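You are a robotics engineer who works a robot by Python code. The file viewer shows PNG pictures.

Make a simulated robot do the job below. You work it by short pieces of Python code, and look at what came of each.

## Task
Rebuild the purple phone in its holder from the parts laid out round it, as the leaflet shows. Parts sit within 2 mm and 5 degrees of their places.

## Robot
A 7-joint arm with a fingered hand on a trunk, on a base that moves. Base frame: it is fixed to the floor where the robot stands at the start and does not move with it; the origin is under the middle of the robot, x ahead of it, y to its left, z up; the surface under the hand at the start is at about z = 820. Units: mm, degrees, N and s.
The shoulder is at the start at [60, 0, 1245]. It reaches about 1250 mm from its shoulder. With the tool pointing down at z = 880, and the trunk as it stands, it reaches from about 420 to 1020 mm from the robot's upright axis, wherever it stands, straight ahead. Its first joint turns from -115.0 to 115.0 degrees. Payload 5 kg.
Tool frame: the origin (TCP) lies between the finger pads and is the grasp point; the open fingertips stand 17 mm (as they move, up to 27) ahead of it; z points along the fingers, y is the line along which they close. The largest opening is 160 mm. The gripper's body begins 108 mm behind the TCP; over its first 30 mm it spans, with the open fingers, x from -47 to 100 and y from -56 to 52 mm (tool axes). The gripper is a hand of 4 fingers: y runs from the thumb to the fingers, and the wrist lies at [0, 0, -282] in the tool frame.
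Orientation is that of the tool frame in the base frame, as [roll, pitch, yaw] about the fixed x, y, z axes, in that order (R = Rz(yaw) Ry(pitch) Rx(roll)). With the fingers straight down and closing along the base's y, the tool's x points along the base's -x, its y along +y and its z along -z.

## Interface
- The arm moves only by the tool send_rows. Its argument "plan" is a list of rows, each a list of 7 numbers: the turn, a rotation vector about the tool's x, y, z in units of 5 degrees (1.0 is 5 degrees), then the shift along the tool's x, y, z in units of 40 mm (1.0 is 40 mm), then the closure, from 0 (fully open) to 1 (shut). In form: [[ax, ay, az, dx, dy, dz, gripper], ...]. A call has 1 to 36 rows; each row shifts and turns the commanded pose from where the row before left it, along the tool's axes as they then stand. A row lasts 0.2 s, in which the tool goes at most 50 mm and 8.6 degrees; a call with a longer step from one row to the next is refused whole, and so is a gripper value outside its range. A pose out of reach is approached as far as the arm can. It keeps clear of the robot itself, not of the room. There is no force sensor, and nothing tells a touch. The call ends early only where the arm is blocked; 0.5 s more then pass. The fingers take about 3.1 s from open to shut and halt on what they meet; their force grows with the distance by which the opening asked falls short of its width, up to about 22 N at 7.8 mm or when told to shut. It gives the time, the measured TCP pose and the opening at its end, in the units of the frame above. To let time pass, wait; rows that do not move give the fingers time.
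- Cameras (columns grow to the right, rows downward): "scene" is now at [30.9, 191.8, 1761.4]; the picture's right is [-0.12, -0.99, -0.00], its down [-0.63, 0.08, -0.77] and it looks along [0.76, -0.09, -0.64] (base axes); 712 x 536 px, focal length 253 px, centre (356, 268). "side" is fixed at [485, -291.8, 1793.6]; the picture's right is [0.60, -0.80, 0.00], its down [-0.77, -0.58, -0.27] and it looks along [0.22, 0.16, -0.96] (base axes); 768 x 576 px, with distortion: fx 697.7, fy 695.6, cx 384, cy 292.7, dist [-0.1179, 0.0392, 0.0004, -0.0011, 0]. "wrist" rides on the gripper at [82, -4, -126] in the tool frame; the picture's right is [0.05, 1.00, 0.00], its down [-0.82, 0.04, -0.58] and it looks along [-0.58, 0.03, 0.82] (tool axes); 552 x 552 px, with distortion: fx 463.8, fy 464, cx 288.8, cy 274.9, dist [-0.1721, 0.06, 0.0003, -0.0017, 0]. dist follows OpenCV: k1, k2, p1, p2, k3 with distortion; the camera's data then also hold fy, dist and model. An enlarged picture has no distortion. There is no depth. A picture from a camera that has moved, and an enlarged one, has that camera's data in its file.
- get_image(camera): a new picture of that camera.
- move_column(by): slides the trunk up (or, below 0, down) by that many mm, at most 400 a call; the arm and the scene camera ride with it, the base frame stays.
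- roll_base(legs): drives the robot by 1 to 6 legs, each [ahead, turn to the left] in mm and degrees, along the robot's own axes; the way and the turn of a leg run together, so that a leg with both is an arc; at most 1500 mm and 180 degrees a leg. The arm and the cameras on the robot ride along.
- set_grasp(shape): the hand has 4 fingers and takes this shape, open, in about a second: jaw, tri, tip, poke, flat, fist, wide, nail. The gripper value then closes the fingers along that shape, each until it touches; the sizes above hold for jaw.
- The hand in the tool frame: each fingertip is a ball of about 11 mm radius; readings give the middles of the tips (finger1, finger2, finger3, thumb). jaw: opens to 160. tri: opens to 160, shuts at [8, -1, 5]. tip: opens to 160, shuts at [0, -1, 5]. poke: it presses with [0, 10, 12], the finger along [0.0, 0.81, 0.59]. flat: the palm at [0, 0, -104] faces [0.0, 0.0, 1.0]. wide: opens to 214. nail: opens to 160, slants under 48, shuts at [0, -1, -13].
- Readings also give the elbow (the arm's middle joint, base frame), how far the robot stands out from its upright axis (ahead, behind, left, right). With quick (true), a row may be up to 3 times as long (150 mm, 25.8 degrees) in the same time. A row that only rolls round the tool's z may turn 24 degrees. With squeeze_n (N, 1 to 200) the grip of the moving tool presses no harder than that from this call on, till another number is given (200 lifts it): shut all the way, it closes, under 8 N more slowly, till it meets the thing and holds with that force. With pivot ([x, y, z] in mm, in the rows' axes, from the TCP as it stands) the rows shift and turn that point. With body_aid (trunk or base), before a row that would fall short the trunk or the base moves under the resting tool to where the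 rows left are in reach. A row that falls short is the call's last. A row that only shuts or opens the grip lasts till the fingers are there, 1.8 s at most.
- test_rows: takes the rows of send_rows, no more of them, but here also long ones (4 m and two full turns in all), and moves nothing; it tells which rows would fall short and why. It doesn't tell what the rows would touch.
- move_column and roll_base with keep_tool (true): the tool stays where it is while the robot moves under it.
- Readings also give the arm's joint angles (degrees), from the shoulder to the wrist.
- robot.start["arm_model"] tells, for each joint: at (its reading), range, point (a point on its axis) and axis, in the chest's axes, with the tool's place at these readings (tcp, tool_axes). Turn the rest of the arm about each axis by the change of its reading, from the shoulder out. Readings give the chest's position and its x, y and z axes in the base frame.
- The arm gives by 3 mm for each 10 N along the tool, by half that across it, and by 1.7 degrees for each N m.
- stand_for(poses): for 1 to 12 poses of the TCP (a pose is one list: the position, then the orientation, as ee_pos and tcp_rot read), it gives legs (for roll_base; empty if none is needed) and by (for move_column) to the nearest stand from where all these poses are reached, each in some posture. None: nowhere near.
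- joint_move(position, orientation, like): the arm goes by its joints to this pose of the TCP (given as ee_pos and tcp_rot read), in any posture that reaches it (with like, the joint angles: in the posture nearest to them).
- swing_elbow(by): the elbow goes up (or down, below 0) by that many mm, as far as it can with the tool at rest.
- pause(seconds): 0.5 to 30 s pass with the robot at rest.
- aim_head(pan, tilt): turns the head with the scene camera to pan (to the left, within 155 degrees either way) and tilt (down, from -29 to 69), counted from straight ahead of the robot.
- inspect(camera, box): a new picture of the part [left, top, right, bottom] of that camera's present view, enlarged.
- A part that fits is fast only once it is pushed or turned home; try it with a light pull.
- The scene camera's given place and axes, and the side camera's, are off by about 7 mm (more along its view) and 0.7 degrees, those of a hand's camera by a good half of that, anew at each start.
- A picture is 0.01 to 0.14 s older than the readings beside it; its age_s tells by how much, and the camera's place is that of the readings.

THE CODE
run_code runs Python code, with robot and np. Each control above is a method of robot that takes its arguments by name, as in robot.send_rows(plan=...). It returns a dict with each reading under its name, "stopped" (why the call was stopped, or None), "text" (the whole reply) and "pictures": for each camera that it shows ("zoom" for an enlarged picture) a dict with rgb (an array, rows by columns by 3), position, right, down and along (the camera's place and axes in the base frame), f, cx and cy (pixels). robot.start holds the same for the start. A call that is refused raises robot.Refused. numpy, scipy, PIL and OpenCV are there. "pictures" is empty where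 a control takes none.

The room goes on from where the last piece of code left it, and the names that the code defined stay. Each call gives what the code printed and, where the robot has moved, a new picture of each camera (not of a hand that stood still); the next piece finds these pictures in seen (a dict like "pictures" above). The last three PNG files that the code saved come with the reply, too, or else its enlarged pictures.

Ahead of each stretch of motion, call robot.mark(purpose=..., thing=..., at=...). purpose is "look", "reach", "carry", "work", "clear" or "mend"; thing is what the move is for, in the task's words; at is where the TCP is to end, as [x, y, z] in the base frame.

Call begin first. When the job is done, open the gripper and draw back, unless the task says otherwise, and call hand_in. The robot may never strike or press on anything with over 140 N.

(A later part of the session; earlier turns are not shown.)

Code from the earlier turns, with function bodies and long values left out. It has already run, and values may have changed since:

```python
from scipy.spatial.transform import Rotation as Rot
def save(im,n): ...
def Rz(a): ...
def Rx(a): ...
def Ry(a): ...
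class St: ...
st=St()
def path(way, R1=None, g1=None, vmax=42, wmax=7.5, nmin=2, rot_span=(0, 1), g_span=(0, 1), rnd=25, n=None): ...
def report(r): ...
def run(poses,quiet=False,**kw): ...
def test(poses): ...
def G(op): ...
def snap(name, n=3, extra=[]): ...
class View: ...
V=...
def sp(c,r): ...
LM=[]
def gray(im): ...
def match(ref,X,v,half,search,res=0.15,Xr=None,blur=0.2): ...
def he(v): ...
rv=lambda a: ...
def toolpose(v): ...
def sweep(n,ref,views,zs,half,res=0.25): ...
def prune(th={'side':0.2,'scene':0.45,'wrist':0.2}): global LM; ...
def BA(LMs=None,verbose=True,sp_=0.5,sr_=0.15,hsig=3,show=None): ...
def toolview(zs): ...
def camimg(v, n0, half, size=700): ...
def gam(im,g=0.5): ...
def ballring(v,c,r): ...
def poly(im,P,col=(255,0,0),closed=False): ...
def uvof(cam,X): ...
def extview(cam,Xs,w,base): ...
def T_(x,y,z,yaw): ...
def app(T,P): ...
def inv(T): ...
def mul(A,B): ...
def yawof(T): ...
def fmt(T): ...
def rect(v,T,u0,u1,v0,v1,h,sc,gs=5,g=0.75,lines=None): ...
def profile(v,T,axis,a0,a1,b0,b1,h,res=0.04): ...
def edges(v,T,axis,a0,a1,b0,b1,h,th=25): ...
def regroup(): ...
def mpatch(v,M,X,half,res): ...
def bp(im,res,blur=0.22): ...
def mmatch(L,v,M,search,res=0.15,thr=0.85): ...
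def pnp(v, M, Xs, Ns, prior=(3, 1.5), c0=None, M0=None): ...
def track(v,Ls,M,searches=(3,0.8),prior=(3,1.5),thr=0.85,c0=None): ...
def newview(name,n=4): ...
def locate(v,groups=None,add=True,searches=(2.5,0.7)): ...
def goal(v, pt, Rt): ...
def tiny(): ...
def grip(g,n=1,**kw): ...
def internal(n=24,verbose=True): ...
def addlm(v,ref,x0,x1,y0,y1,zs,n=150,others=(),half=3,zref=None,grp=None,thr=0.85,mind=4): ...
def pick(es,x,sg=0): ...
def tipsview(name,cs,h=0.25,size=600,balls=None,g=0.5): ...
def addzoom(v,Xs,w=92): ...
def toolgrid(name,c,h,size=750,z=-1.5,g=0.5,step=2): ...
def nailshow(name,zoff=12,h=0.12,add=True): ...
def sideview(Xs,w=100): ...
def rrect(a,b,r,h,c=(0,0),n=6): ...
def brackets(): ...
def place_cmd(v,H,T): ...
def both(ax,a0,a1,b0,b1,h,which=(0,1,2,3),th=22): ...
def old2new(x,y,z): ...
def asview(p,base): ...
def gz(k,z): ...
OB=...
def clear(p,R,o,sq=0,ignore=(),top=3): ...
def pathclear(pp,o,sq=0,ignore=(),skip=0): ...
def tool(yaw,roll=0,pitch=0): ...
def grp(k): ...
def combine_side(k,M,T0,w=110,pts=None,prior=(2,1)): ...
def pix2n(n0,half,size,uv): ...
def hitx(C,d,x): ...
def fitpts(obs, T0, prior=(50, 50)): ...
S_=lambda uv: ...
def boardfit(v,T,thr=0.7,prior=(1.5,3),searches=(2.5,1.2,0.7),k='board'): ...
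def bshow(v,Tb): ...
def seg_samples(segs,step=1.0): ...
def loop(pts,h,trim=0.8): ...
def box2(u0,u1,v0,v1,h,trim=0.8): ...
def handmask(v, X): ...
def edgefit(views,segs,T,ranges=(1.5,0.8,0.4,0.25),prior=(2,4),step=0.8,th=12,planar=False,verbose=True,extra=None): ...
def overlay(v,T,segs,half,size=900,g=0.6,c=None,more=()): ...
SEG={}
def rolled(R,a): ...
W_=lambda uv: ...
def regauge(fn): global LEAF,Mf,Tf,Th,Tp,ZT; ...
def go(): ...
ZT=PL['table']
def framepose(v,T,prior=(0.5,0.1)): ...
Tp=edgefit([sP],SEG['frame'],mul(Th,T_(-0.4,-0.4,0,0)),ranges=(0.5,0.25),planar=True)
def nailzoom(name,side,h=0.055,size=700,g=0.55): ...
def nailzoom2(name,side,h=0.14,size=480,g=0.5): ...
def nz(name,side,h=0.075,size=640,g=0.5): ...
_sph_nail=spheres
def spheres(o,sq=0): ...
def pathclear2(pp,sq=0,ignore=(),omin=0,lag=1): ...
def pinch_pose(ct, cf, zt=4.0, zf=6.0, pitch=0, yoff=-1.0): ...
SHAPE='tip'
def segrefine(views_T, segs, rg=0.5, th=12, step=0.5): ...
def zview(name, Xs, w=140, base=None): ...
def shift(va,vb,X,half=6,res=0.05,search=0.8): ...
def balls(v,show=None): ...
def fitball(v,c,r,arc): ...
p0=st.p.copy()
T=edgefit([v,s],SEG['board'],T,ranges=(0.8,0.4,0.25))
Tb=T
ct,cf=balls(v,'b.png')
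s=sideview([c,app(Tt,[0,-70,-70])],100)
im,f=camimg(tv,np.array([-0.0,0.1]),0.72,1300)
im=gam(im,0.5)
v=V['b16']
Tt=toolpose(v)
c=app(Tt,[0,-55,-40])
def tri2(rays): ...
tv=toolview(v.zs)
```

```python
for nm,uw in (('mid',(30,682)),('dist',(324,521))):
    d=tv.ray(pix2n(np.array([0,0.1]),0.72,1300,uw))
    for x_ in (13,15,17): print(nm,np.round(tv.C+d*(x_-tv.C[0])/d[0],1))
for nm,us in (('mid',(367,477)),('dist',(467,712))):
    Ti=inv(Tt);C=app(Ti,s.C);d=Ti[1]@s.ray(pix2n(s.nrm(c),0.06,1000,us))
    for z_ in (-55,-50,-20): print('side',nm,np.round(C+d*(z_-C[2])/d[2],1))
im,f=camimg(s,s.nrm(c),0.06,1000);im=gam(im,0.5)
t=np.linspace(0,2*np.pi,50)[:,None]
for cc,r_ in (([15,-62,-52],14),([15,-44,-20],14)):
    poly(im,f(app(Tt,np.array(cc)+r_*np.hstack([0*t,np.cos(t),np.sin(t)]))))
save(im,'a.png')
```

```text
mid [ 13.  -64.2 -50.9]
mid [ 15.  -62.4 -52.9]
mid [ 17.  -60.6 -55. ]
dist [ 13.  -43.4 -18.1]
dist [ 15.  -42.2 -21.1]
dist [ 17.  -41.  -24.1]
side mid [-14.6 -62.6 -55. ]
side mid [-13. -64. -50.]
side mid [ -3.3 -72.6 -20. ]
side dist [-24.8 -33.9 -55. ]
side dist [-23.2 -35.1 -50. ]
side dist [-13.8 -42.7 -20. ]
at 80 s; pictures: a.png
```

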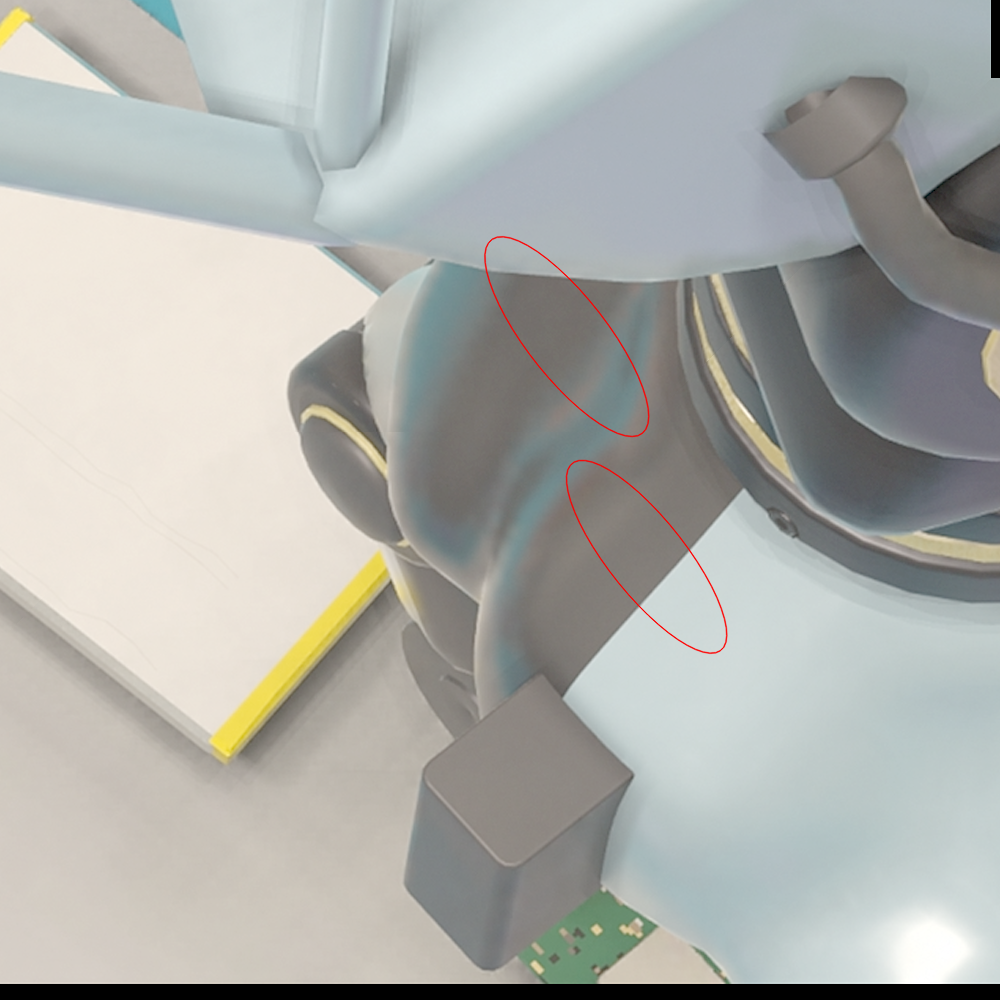

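```python
def spheres(o,sq=0):
    if SHAPE=='nail': return _sph_nail(o,sq)
    k=0 if sq==0 else min(3.7*sq,20);sp_=np.array([30,124.5-1.35*k,-15+k*0.93]);S=[]
    a=np.array([0,o/2+11,6.3]);c=np.array([0,-o/2-13,4.]);w_=np.clip((o-72)/88,0,1)
    b=a+[0,16-14*w_,-22];d=c+[0,-8+7*w_,-24.3]
    fm=np.array([0,62+0.22*(o-45),-52]);tm=np.array([0,-63-0.22*(o-45),-52.5])
    for w in (0,.33,.66,1): S+=[('ftip' if w==0 else 'fk',a+(b-a)*w,11+0.8*w),('ttip' if w==0 else 'tk',c+(d-c)*w,13+1.4*w)]
    for w in (.5,1): S+=[('fm',b+(fm-b)*w,13),('tm',d+(tm-d)*w,14.5)]
    for sx in (1,-1):
        a=sp_*[sx,1,1];b=np.array([30*sx,50,-105.])
        for w in (0,.25,.5,.75): S.append(('spare',a+(b-a)*w+(np.array([0,5,-5]) if 0<w else 0),11 if w==0 else 13))
    for x in (-47,100):
        for y in (-56,52) if x<0 else (-22,18): S.append(('body',[x,y,-108],0))
    return S
Te=(np.array([820.8,-209.3,830.7]),Rz(-103.0)@Ry(17)@Rx(-4.0));OB['board']=(Te,21.6,24.3,19)
ct=app(Te,[-17.5,24.3+12.8,2.4]);cf=app(Te,[-17.5,-24.3-11,0.5]);print(ct-[0,0,ZT],cf-[0,0,ZT])
pg,Rg,yw,ro=pinch_pose(ct,cf);print(pg,yw,ro)
for o in (48,52.5): print(o,clear(pg,Rg,o,0,ignore=('board',),top=5))
pH=pg+[0,0,16]
p0=st.p.copy();R0=st.R.copy()
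pp=path([p0+[0,0,13],pH+[-3,0,6],pH],Rg,G(52.5),n=18,rot_span=(0.18,0.95),g_span=(0.3,0.8),rnd=6)
pathclear2(pp[4:]);print(np.round([Rot.from_matrix(a[1].T@b[1]).magnitude()*57.3 for a,b in zip(pp,pp[1:])],1))
print(np.round(Rot.from_matrix(Rg@st.R.T).as_rotvec(degrees=True),1))
r=test(pp);tiny()
```

```text
[ 860.80157433 -201.30139436   15.33970041] [ 790.09238184 -185.9235866    18.35683905]
[ 824.81042626 -193.47405343  842.19696743] 77.73039501374927 3.969979565059357
48 [(3.3, 'ttip', 'leaflet'), (3.3, 'tm', 'leaflet'), (4.1, 'tk', 'leaflet'), (8.3, 'spare', 'brk'), (8.7, 'tk', 'table')]
52.5 [(1.3, 'ttip', 'leaflet'), (2.1, 'tk', 'leaflet'), (2.4, 'tm', 'leaflet'), (8.3, 'spare', 'brk'), (8.6, 'tk', 'table')]
path min [((3.0, 'ttip', 'board'), 0), ((5.4, 'ttip', 'board'), 13), ((5.5, 'ttip', 'board'), 12), ((5.9, 'ttip', 'board'), 11)] rows 14
[0.  0.  0.8 3.2 5.2 6.9 8.2 9.  9.5 9.6 9.2 8.5 7.4 5.8 3.9 1.6 0. ]
[ -0.5   1.1 -88.8]
every row is in reach
fingertips at the last pose, as now bent (base frame): [[698.0, -197.0, 881.0], [793.0, -187.0, 854.0], [713.0, -139.0, 879.0], [858.0, -201.0, 851.0]]
at 80 s; pictures: scene, wrist, side, t.png
```

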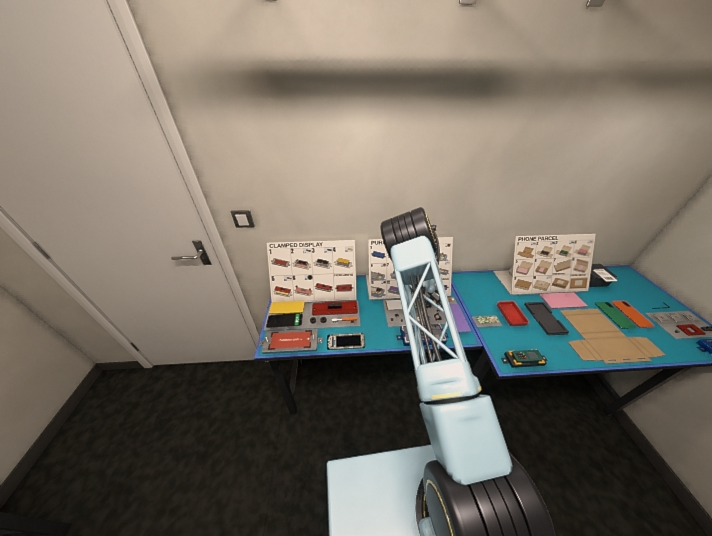

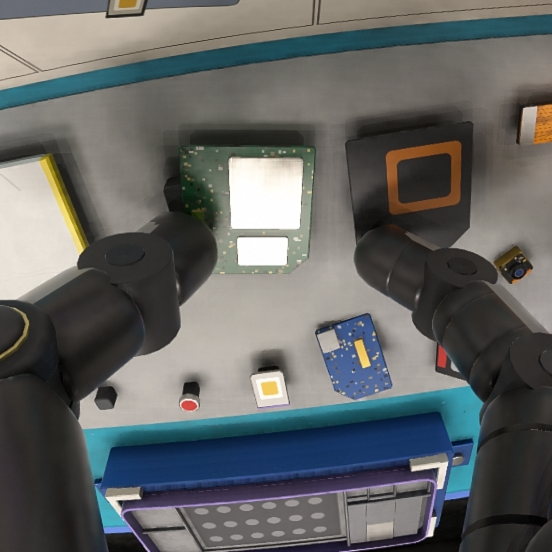

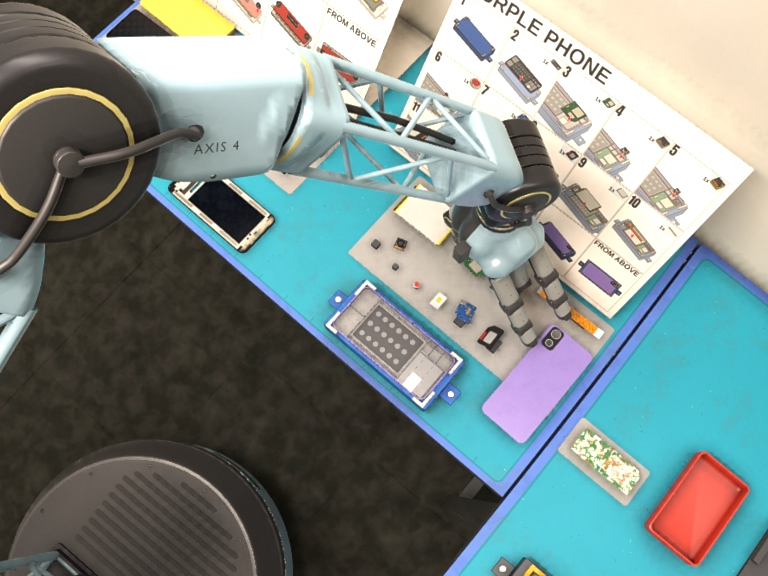

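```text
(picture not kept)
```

```python
pp=path([p0+[0,0,13],pH+[-3,0,6],pH],Rg,G(52.5),n=22,rot_span=(0.18,0.97),g_span=(0.3,0.7),rnd=6)
pathclear2(pp[5:])
pl_=app(Tp,[42,-11.5,24]);test(pp+[(pH+[0,0,15],Rg,st.g),(pl_+[0,0,15],tool(86.1,0,0),st.g),(pl_,tool(86.1,0,0),st.g)])
robot.mark(purpose='mend',thing='main board',at=[round(float(a),1) for a in pH])
run(pp)
v=newview('b17');locate(v);s=sideview([[820,-205,828]],60)
T=boardfit(v,Te,prior=(2,4),searches=(3,1.2,0.7),thr=0.6);print(fmt(T));T=edgefit([v,s],SEG['board'],T,ranges=(0.8,0.4,0.25));print(fmt(T));Tb=T
ct,cf=balls(v,'b.png')
save(np.hstack([overlay(v,T,SEG['board'],45),overlay(s,T,SEG['board'],45)]),'a.png')
```

```text
path min [((2.8, 'ttip', 'board'), 0), ((5.4, 'ttip', 'board'), 1), ((5.4, 'ttip', 'board'), 16), ((5.5, 'ttip', 'board'), 15)] rows 17
every row is in reach
fingertips at the last pose, as now bent (base frame): [[502.0, -248.0, 885.0], [596.0, -225.0, 864.0], [509.0, -189.0, 883.0], [663.0, -229.0, 865.0]]
t 84.9 stop None pos [ 825.7 -193.5  857.2] d [ 0.89 -0.03 -1.  ] drot [-0.07  0.15  0.07] open 51.5 
 tips [[30.3, 125.3, -15.6], [0.2, 37.8, 5.7], [-29.3, 121.6, -13.0], [0.3, -38.6, 3.9]] J [-10.9, 71.7, -45.8, 74.6, 52.2, 59.7, 148.3]
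  n=45 good=33 med=0.079 sd [0.02 0.01 0.03 0.01 0.02 0.  ]
  b17 tool [ 824.96 -192.82  857.4 ] | -meas [-0.74  0.68  0.2 ] [-0.02 -0.05 -0.04] | -cmd [ 0.15  0.65 -0.8 ] [-0.09  0.09  0.03]
  n=51 good=42 med=0.051 sd [0.01 0.03 0.08 0.33 0.25 0.1 ]
[ 820.66 -209.91  831.19] rpy [  -2.76   19.38 -103.41]
  edgefit n [376, 184] inl [285, 127] sd [0.01 0.02 0.04 0.15 0.15 0.06]
[ 820.65 -210.09  831.79] rpy [  -2.9    20.48 -103.47]
  thumb [  0.   -39.1    3.88] read [  0.3 -38.6   3.9] finger [ 0.   37.13  6.74] read [ 0.2 37.8  5.7]
at 85 s; pictures: scene, wrist, side, b.png, a.png
```

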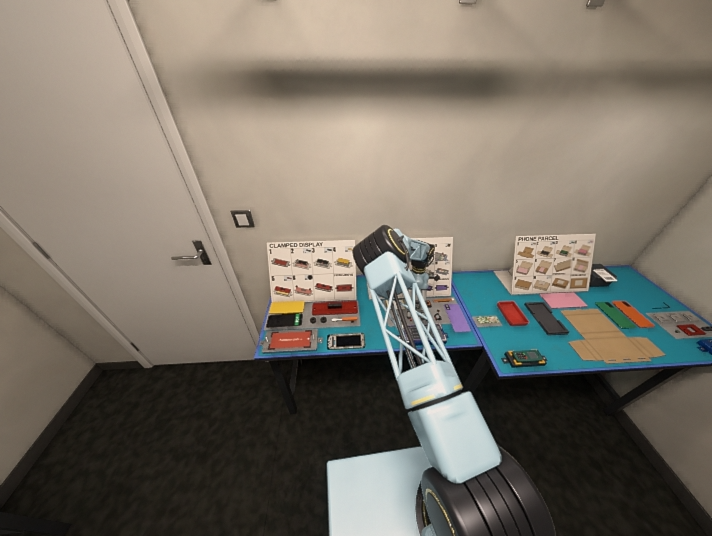

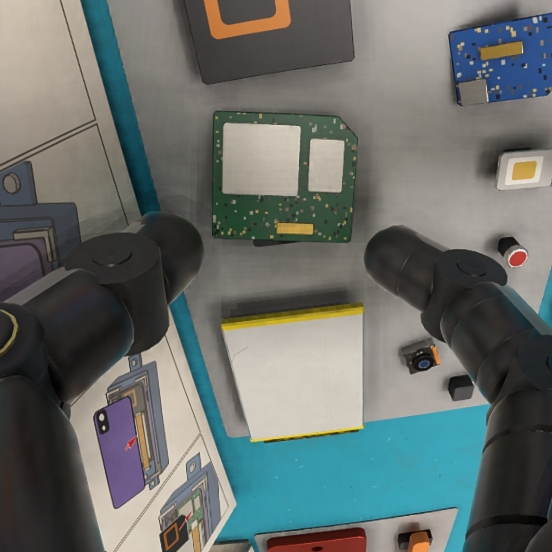

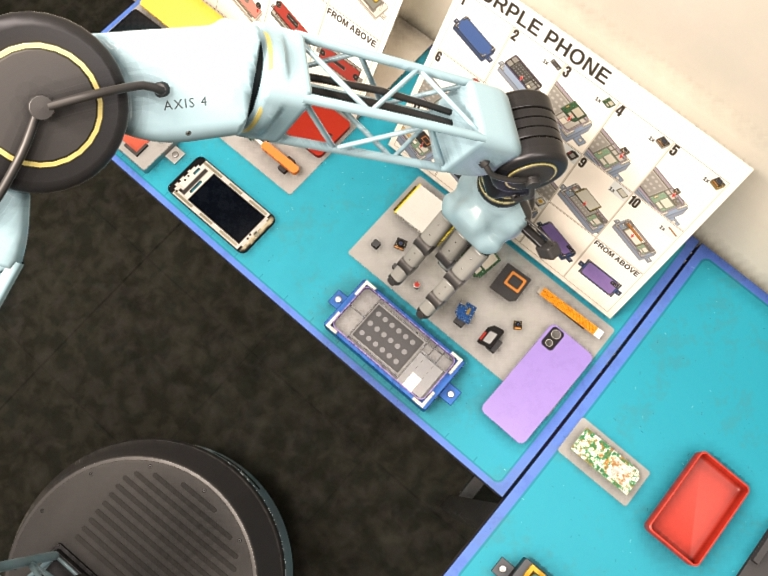

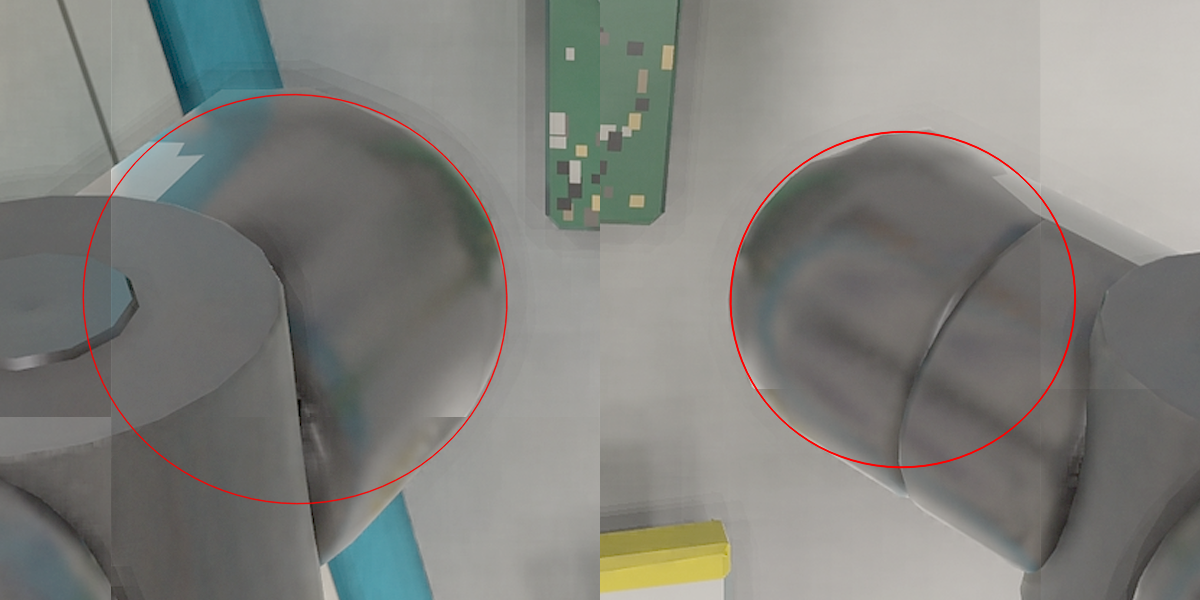

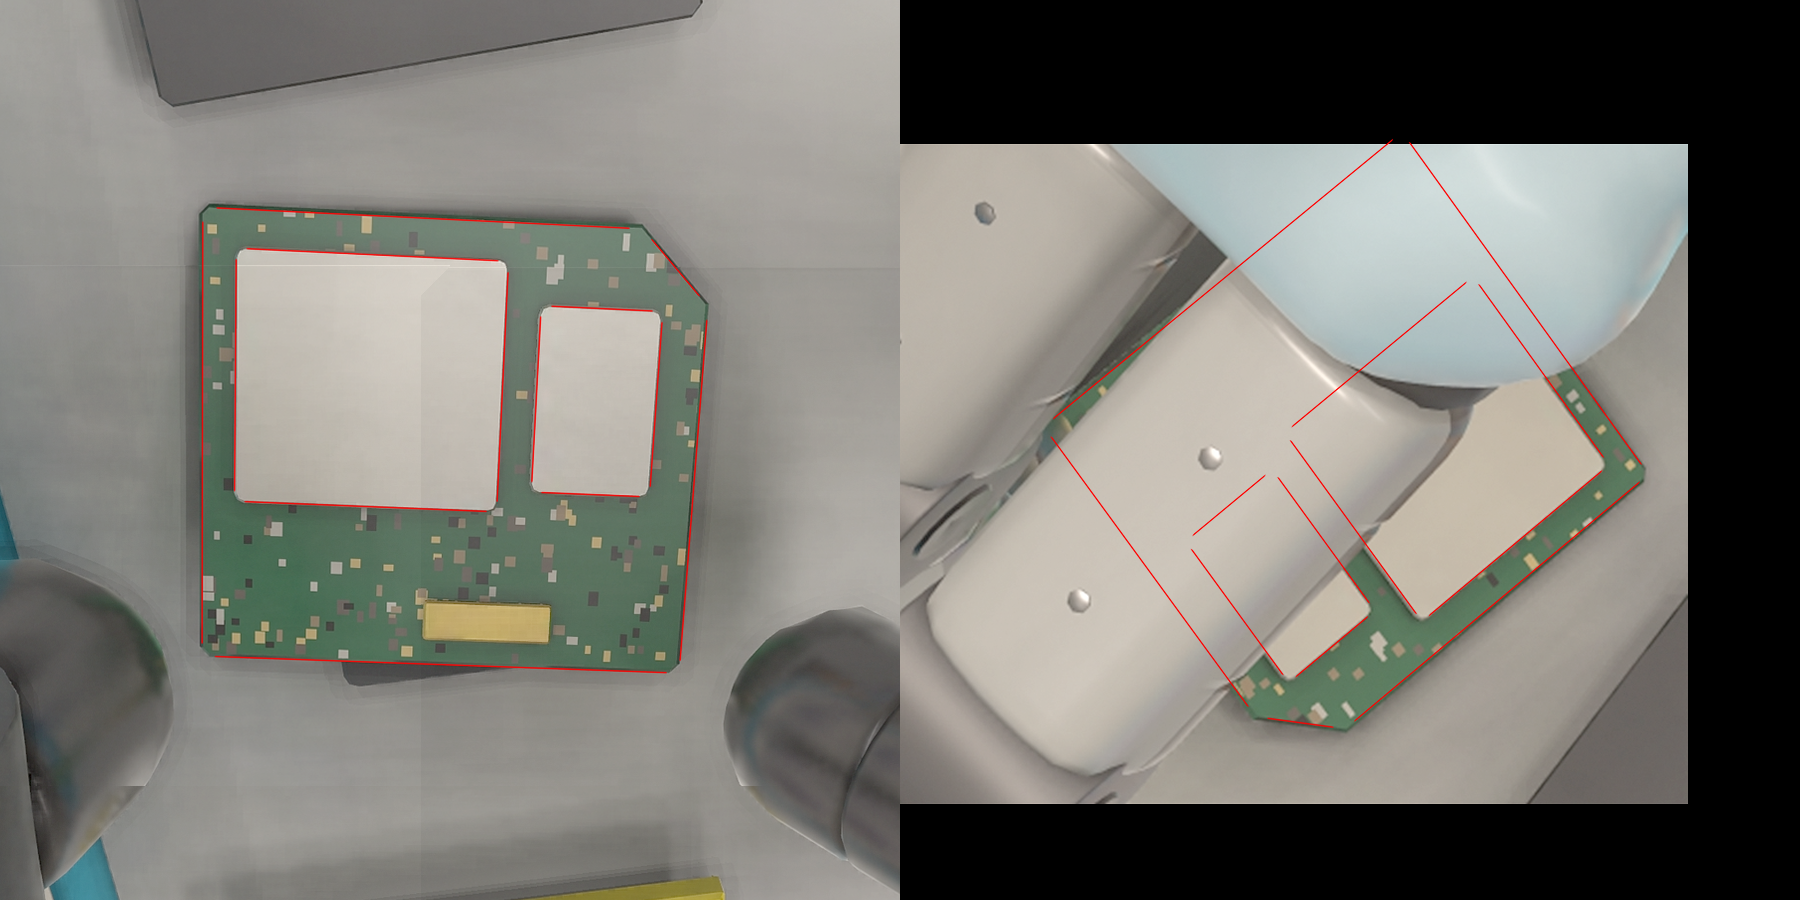

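```python
for P in ([21.6,24.25,-1],[21.6,-17.5,-1],[-21.6,24.25,-1],[-21.6,-24.25,-1]): print(P,np.round(app(Tb,P)-[0,0,ZT],2))
from collections import Counter
print(Counter(L['grp'] for L in LM))
tiny()
```

```text
[21.6, 24.25, -1] [ 839.62 -234.64    1.86]
[21.6, -17.5, -1] [ 798.9  -225.65    3.84]
[-21.6, 24.25, -1] [ 849.05 -195.28   16.97]
[-21.6, -24.25, -1] [ 801.74 -184.84   19.27]
Counter({'static': 101, 'frame': 59, 'board': 52, 'under': 35, 'batt': 29, 'back': 22, 'sim': 17, 'flex': 11, 'shield': 10, 'spk': 7, 'sub': 6, 'cam1': 2, 'motor': 1, 'cam2': 1})
at 85 s; pictures: t.png
```

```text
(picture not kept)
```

```python
v=V['b17'];bt,bf=ct.copy(),cf.copy()
Tq=(Tb[0]-[0,0,0.3],Tb[1])
ctw=app(Tq,[-17.5,24.3+13+1.4,0.2]);cfw=app(Tq,[-17.5,-24.3-11-2.3,-0.3]);print(ctw-[0,0,ZT],cfw-[0,0,ZT])
pg,Rg,yw,ro=pinch_pose(ctw,cfw,zt=bt[2],zf=bf[2],yoff=(bt[1]+bf[1])/2);print(pg,yw,ro,clear(pg,Rg,52.3,0,ignore=('board',),top=4))
pc,Rc=goal(v,pg,Rg)
robot.mark(purpose='reach',thing='main board',at=[round(float(a),1) for a in pg])
run(path([pc+[0,0,8],pc],Rc,n=5,rot_span=(0,0.6),rnd=3))
v=newview('b18');locate(v);s=sideview([[820,-205,828]],60)
T=boardfit(v,Tb,prior=(1,2),searches=(1.2,0.7),thr=0.6);T=edgefit([v,s],SEG['board'],T,ranges=(0.8,0.4,0.25));print(fmt(T));Tb18=T
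ct,cf=balls(v,'b.png');Tt=toolpose(v)
print('thumb in board',np.round(app(inv(T),app(Tt,ct)),2),'finger',np.round(app(inv(T),app(Tt,cf)),2),'heights',app(Tt,ct)[2]-ZT,app(Tt,cf)[2]-ZT)
save(overlay(v,T,SEG['board'],50),'a.png')
```

```text
[ 862.21100786 -202.55210503   15.67440726] [ 787.8056276  -185.94246817   18.82073073]
[ 824.45488558 -194.12374302  842.91454131] 77.4160890574045 4.510406810039719 [(1.9, 'ttip', 'leaflet'), (2.4, 'tm', 'leaflet'), (2.6, 'tk', 'leaflet'), (8.9, 'tk', 'table')]
t 86.1 stop None pos [ 826.  -195.7  844.3] d [ 1.7  -0.93  0.58] drot [-0.19  0.11 -0.09] open 51.5 
 tips [[30.3, 125.3, -15.6], [0.2, 37.8, 5.7], [-29.3, 121.6, -13.0], [0.3, -38.6, 3.9]] J [-10.3, 73.0, -45.4, 73.5, 52.3, 59.7, 148.9]
  n=37 good=26 med=0.067 sd [0.02 0.02 0.03 0.01 0.02 0.  ]
  b18 tool [ 824.99 -194.92  843.79] | -meas [-1.01  0.78 -0.51] [-0.01  0.08  0.03] | -cmd [ 0.69 -0.14  0.08] [-0.2   0.18 -0.06]
  n=50 good=41 med=0.060 sd [0.01 0.04 0.08 0.3  0.22 0.1 ]
  edgefit n [376, 144] inl [269, 103] sd [0.01 0.02 0.03 0.15 0.14 0.06]
[ 820.7  -210.07  831.59] rpy [  -3.09   20.51 -103.42]
  thumb [  0.   -38.95   4.25] read [  0.3 -38.6   3.9] finger [ 0.   37.19  6.63] read [ 0.2 37.8  5.7]
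thumb in board [-16.9   39.15   0.99] finger [-17.28 -37.03   0.68] heights 16.16294955766773 19.860315930013485
at 86 s; pictures: scene, wrist, side, b.png, a.png
```

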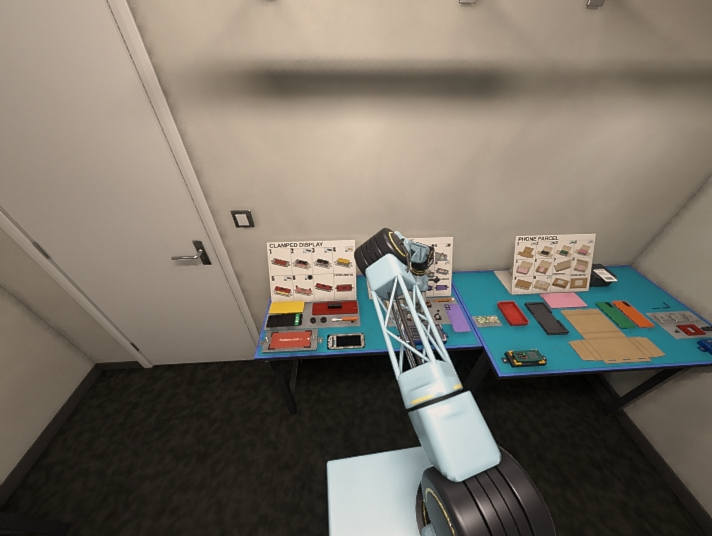

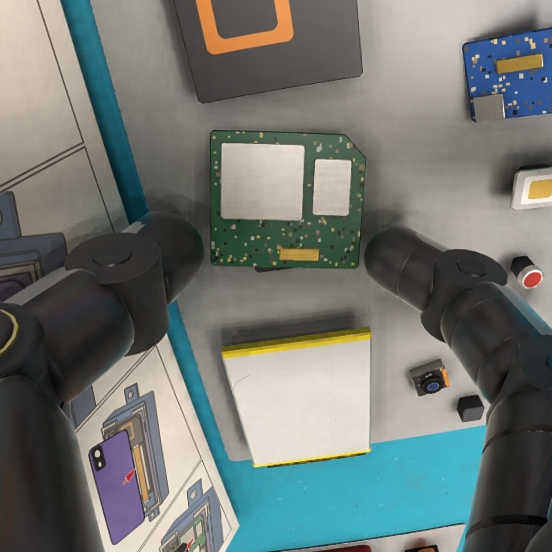

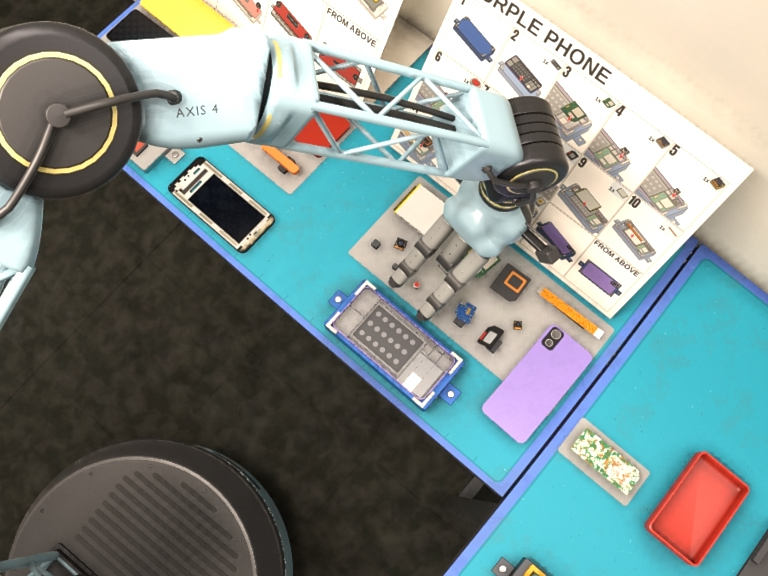

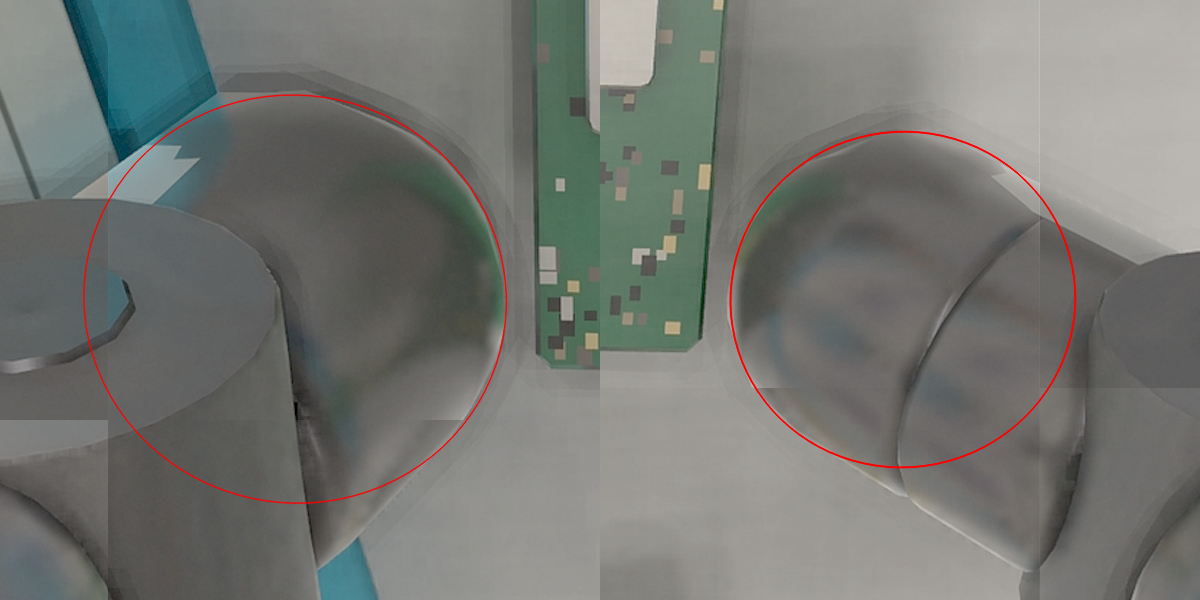

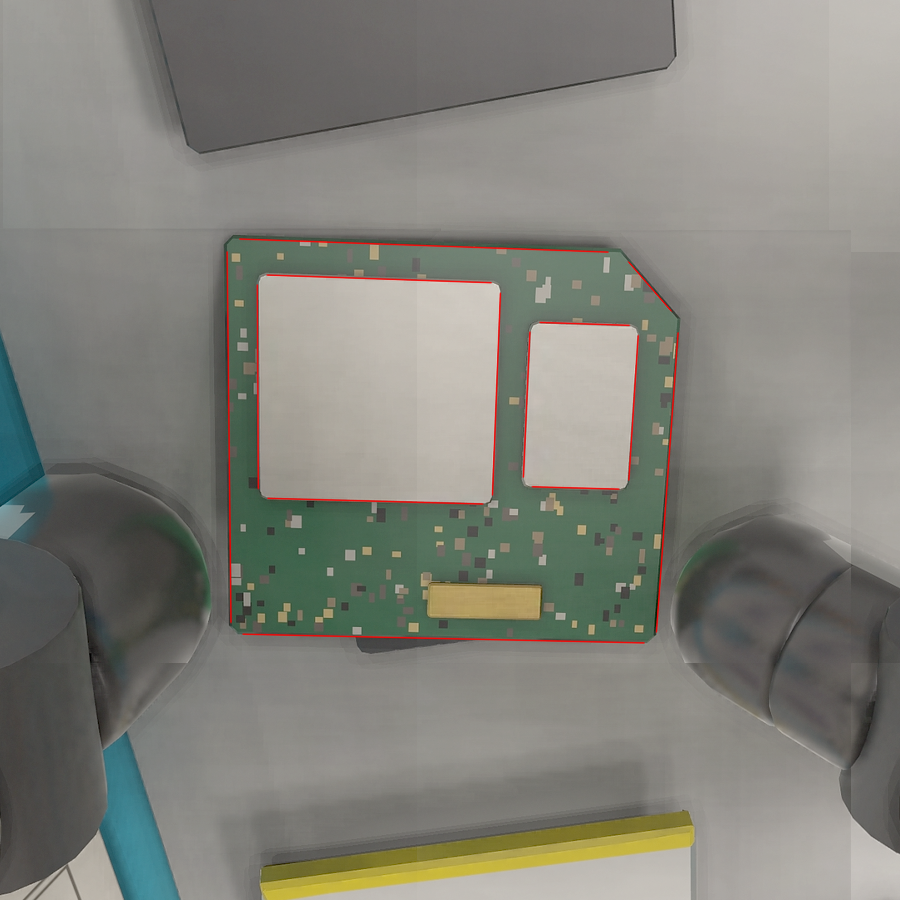

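```python
p0=st.p.copy();R0=st.R.copy()
robot.mark(purpose='reach',thing='main board',at=[825.0,-194.9,843.8])
run([(p0,R0,1.0),(p0,R0,1.0)],squeeze_n=2)
robot.mark(purpose='carry',thing='main board',at=[824.0,-194.7,851.8])
run([(p0+np.array([-1,0.2,8])*e,R0,1.0) for e in (0.25,0.7,1.0)])
v=newview('b19');locate(v)
def inhand(v,H,k='board',seg=None,searches=(3,1.2,0.7),prior=(2,5),views=()):
    Tt=toolpose(v);T=boardfit(v,mul(Tt,H),prior=prior,searches=searches,thr=0.6,k=k);T=edgefit([v]+list(views),SEG[k],T,ranges=(0.8,0.4,0.25));return T,mul(inv(Tt),T)
H18=mul(inv(toolpose(V['b18'])),Tb18)
T,H19=inhand(v,H18);print(fmt(T),'\n',fmt(H18),'\n',fmt(H19))
ct,cf=balls(v,'b.png');Tt=toolpose(v)
print('thumb in board',np.round(app(inv(H19),ct),2),'finger',np.round(app(inv(H19),cf),2))
save(overlay(v,T,SEG['board'],50),'a.png')
```

```text
t 87.2 stop None pos [ 825.8 -195.9  843.8] d [ 1.5  -1.13  0.08] drot [-0.21  0.01 -0.09] open 45.7 
 tips [[30.5, 119.4, -10.9], [-0.6, 33.2, 6.1], [-30.0, 114.5, -6.6], [-0.7, -36.3, 3.5]] J [-10.3, 72.9, -45.4, 73.7, 52.4, 59.6, 148.9]
t 88.3 stop None pos [ 823.3 -195.1  850.8] d [-0.   -0.53 -0.92] drot [-0.19  0.11 -0.09] open 37.0 
 tips [[30.2, 122.2, -13.0], [0.0, 27.7, 6.9], [-30.7, 119.3, -11.1], [-0.3, -31.7, 3.9]] J [-10.6, 72.2, -45.6, 74.2, 52.1, 59.9, 148.9]
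  n=44 good=30 med=0.081 sd [0.02 0.01 0.03 0.01 0.02 0.01]
  b19 tool [ 823.62 -193.85  851.38] | -meas [0.32 1.25 0.58] [-0.04  0.05  0.02] | -cmd [ 0.32  0.72 -0.34] [-0.23  0.16 -0.07]
  n=2 good=2 med=0.033 sd [0.07 0.39 0.73 4.7  4.56 2.03]
  edgefit n [159] inl [92] sd [0.03 0.06 0.09 0.65 0.4  0.21]
[ 819.73 -211.83  846.71] rpy [  -8.04   29.01 -101.62] 
 [15.7  -0.11 12.27] rpy [-178.21  -20.63   -0.98] 
 [18.38 -0.52  4.68] rpy [177.16 -28.98  -3.59]
  thumb [  0.   -32.33   4.18] read [ -0.3 -31.7   3.9] finger [ 0.   27.85  7.13] read [ 0.  27.7  6.9]
thumb in board [-14.55  33.23  -5.84] finger [-16.42 -26.54 -13.21]
at 88 s; pictures: scene, wrist, side, b.png, a.png
```

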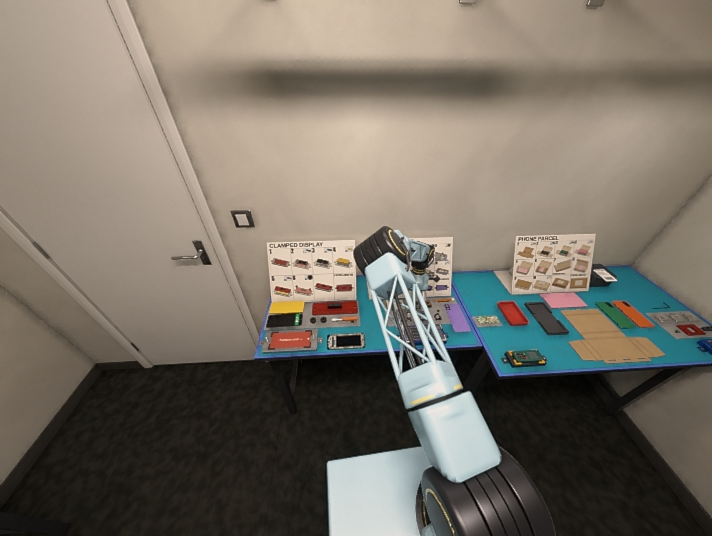

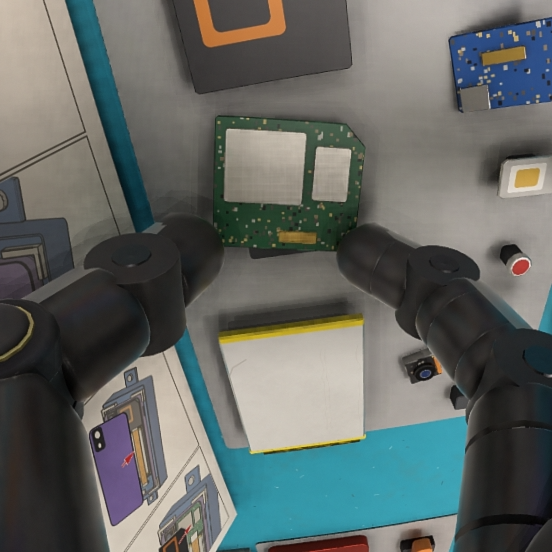

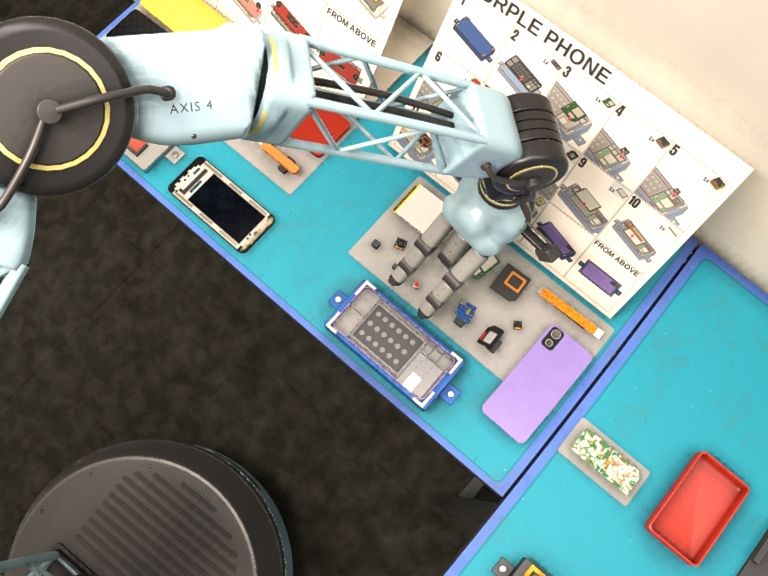

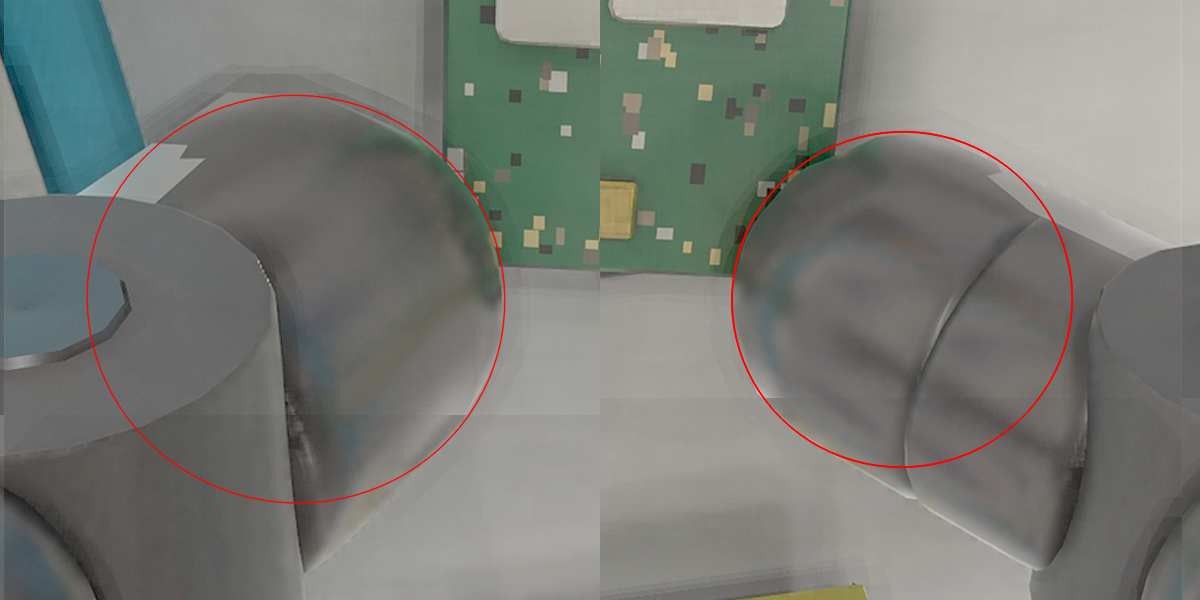

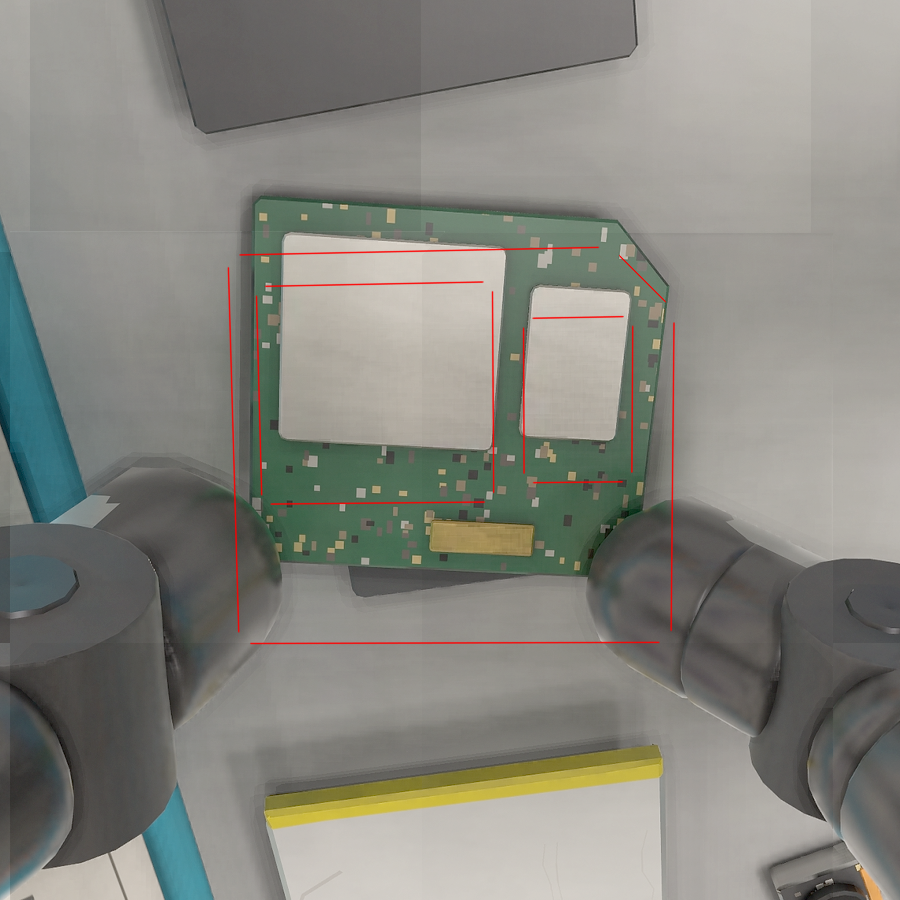

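```python
v=V['b19'];s=sideview([[820,-205,828]],60)
T=boardfit(v,(Tb18[0]+[0,0,-1],Tb18[1]@Ry(-5)),prior=(2,5),searches=(3,1.2,0.7),thr=0.6);print(fmt(T));T=edgefit([v,s],SEG['board'],T,ranges=(0.8,0.4,0.25));print(fmt(T));Tb19=T
Tt=toolpose(v);print('thumb in board',np.round(app(inv(T),app(Tt,ct)),2),'finger',np.round(app(inv(T),app(Tt,cf)),2))
for P in ([21.6,24.25,-1],[21.6,-17.5,-1],[-21.6,24.25,-1],[-21.6,-24.25,-1]): print(P,np.round(app(T,P)-[0,0,ZT],2))
save(np.hstack([overlay(v,T,SEG['board'],45),overlay(s,T,SEG['board'],45)]),'a.png')
print(robot.start.keys());print(robot.start['text'][:3000])
```

```text
  n=47 good=35 med=0.076 sd [0.01 0.04 0.1  0.28 0.22 0.09]
[ 818.23 -210.31  831.1 ] rpy [  -2.24   14.09 -104.9 ]
  edgefit n [344, 178] inl [270, 140] sd [0.01 0.01 0.04 0.14 0.14 0.06]
[ 818.3  -210.41  831.34] rpy [  -2.38   15.86 -104.93]
thumb in board [-21.54  32.4    9.07] finger [-19.76 -27.82   8.97]
[21.6, 24.25, -1] [ 836.46 -236.19    3.22]
[21.6, -17.5, -1] [ 796.03 -225.9     4.89]
[-21.6, 24.25, -1] [ 847.16 -196.04   15.03]
[-21.6, -24.25, -1] [ 800.2  -184.08   16.96]
dict_keys(['stopped', 'text', 't', 'ee_pos', 'tcp_rot', 'opening', 'shape', 'fingertips', 'joint angles', 'elbow', 'trunk travel left (down, up)', 'robot x, y, heading', 'stands out', 'chest position', 'chest axes', 'head pan, tilt', 'pictures', 'arm_model'])
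t: 0.0
ee_pos: [460.5, -556.7, 1108.2]
tcp_rot: [-179.9, 0.0, 180.0]
opening: 160.1
shape: jaw
fingertips: [[30.4, 90.8, 7.5], [0.6, 89.6, 7.1], [-31.2, 90.4, 7.3], [-0.3, -91.7, 4.1]]
joint angles: [71.9, 33.9, 24.1, 97.1, -16.6, 52.5, -131.2]
elbow: [173.2, -288.5, 1638.7]
trunk travel left (down, up): [-600.0, 390.0]
robot x, y, heading: [-0.7, -1.0, 0.2]
stands out: [527.0, 310.0, 350.0, 665.0]
chest position: [0.5, -0.5, 1244.4]
chest axes: [[1.0, 0.0, 0.0], [0.0, 1.0, 0.0002], [0.0, -0.0002, 1.0]]
head pan, tilt: [-6.9, 39.7]
at 88 s; pictures: a.png
```

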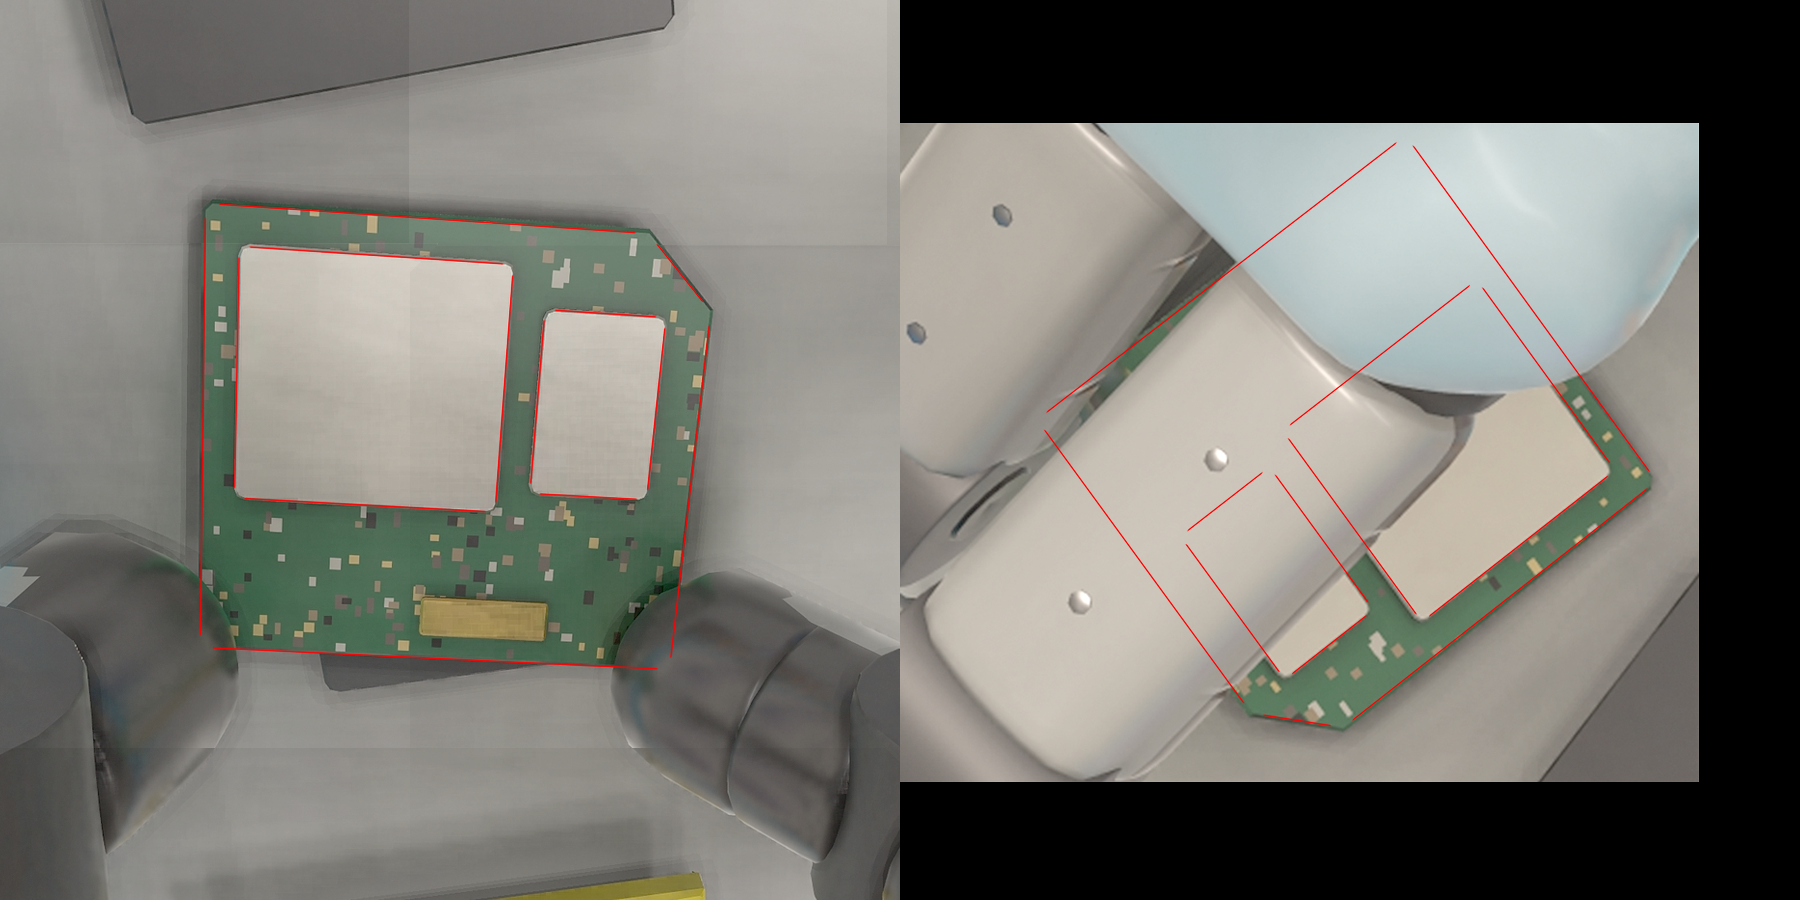

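```python
v=V['b19']
Te=(np.array([818.3,-210.4,830.9]),Rz(-104.9)@Ry(19)@Rx(-3.3));OB['board']=(Te,21.6,24.3,19)
bf=np.array([0,24,6.4]);Rt=tool(-272,1.0,0)
cfw=app(Te,[19.0,-9.5,11.5]);print(cfw-[0,0,ZT])
pt=cfw-Rt@bf;print(pt,clear(pt,Rt,26,0,ignore=('board',),top=5))
pc,Rc=goal(v,pt+[0,-0.5,5],Rt);p0=st.p.copy()
pp=path([p0+[0,0,12],pc+[0,8,12],pc],Rc,G(26),n=10,rnd=8,g_span=(0.0,0.01));pathclear2(pp[3:],ignore=('board',))
robot.mark(purpose='mend',thing='main board',at=[round(float(a),1) for a in pt])
run(pp,squeeze_n=20)
v=newview('b20');locate(v);s=sideview([[820,-205,828]],60)
T=boardfit(v,Te,prior=(2,4),searches=(3,1.2,0.7),thr=0.6);print(fmt(T));Tb=T
for P in ([21.6,24.25,-1],[21.6,-17.5,-1],[-21.6,24.25,-1],[-21.6,-24.25,-1]): print(P,np.round(app(T,P)-[0,0,ZT],2))
ct,cf=balls(v);Tt=toolpose(v)
print('thumb in board',np.round(app(inv(T),app(Tt,ct)),2),'finger',np.round(app(inv(T),app(Tt,cf)),2))
save(np.hstack([overlay(v,T,SEG['board'],45),overlay(s,T,SEG['board'],45)]),'a.png')
```

```text
[ 804.14812791 -229.27650992   15.79524152]
[ 828.24148202 -230.11786839  842.06687062] [(4.5, 'ftip', 'shield'), (5.5, 'tm', 'leaflet'), (7.2, 'ttip', 'shield'), (7.9, 'ttip', 'leaflet'), (8.0, 'fk', 'shield')]
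path min [((5.9, 'ftip', 'shield'), 6), ((7.4, 'ftip', 'shield'), 5), ((10.6, 'tm', 'leaflet'), 4), ((12.7, 'tm', 'leaflet'), 3)] rows 7
t 90.9 stop None pos [ 829.3 -231.8  846.4] d [ 1.38 -0.46 -1.01] drot [0.18 0.25 0.14] open 26.3 
 tips [[30.3, 125.0, -15.8], [0.1, 22.4, 6.3], [-29.6, 124.3, -15.6], [0.1, -25.9, 4.5]] J [-6.8, 71.2, -42.8, 74.6, 51.8, 55.3, 135.2]
  n=32 good=27 med=0.040 sd [0.02 0.02 0.04 0.01 0.01 0.  ]
  b20 tool [ 828.52 -231.72  846.92] | -meas [-0.78  0.08  0.52] [-0.02 -0.06 -0.09] | -cmd [ 0.6  -0.38 -0.49] [0.16 0.19 0.05]
  n=42 good=30 med=0.081 sd [0.01 0.1  0.15 0.26 0.14 0.09]
[ 819.95 -211.24  830.84] rpy [  -3.63   16.79 -105.47]
[21.6, 24.25, -1] [ 837.9  -236.91    1.88]
[21.6, -17.5, -1] [ 797.54 -226.53    4.42]
[-21.6, 24.25, -1] [ 848.93 -197.05   14.36]
[-21.6, -24.25, -1] [ 802.04 -184.99   17.31]
  thumb [  0.   -25.83   3.84] read [  0.1 -25.9   4.5] finger [ 0.   23.54  6.02] read [ 0.1 22.4  6.3]
thumb in board [ 7.49 37.75 16.97] finger [ 18.95 -10.32  16.05]
at 91 s; pictures: scene, wrist, side, a.png
```

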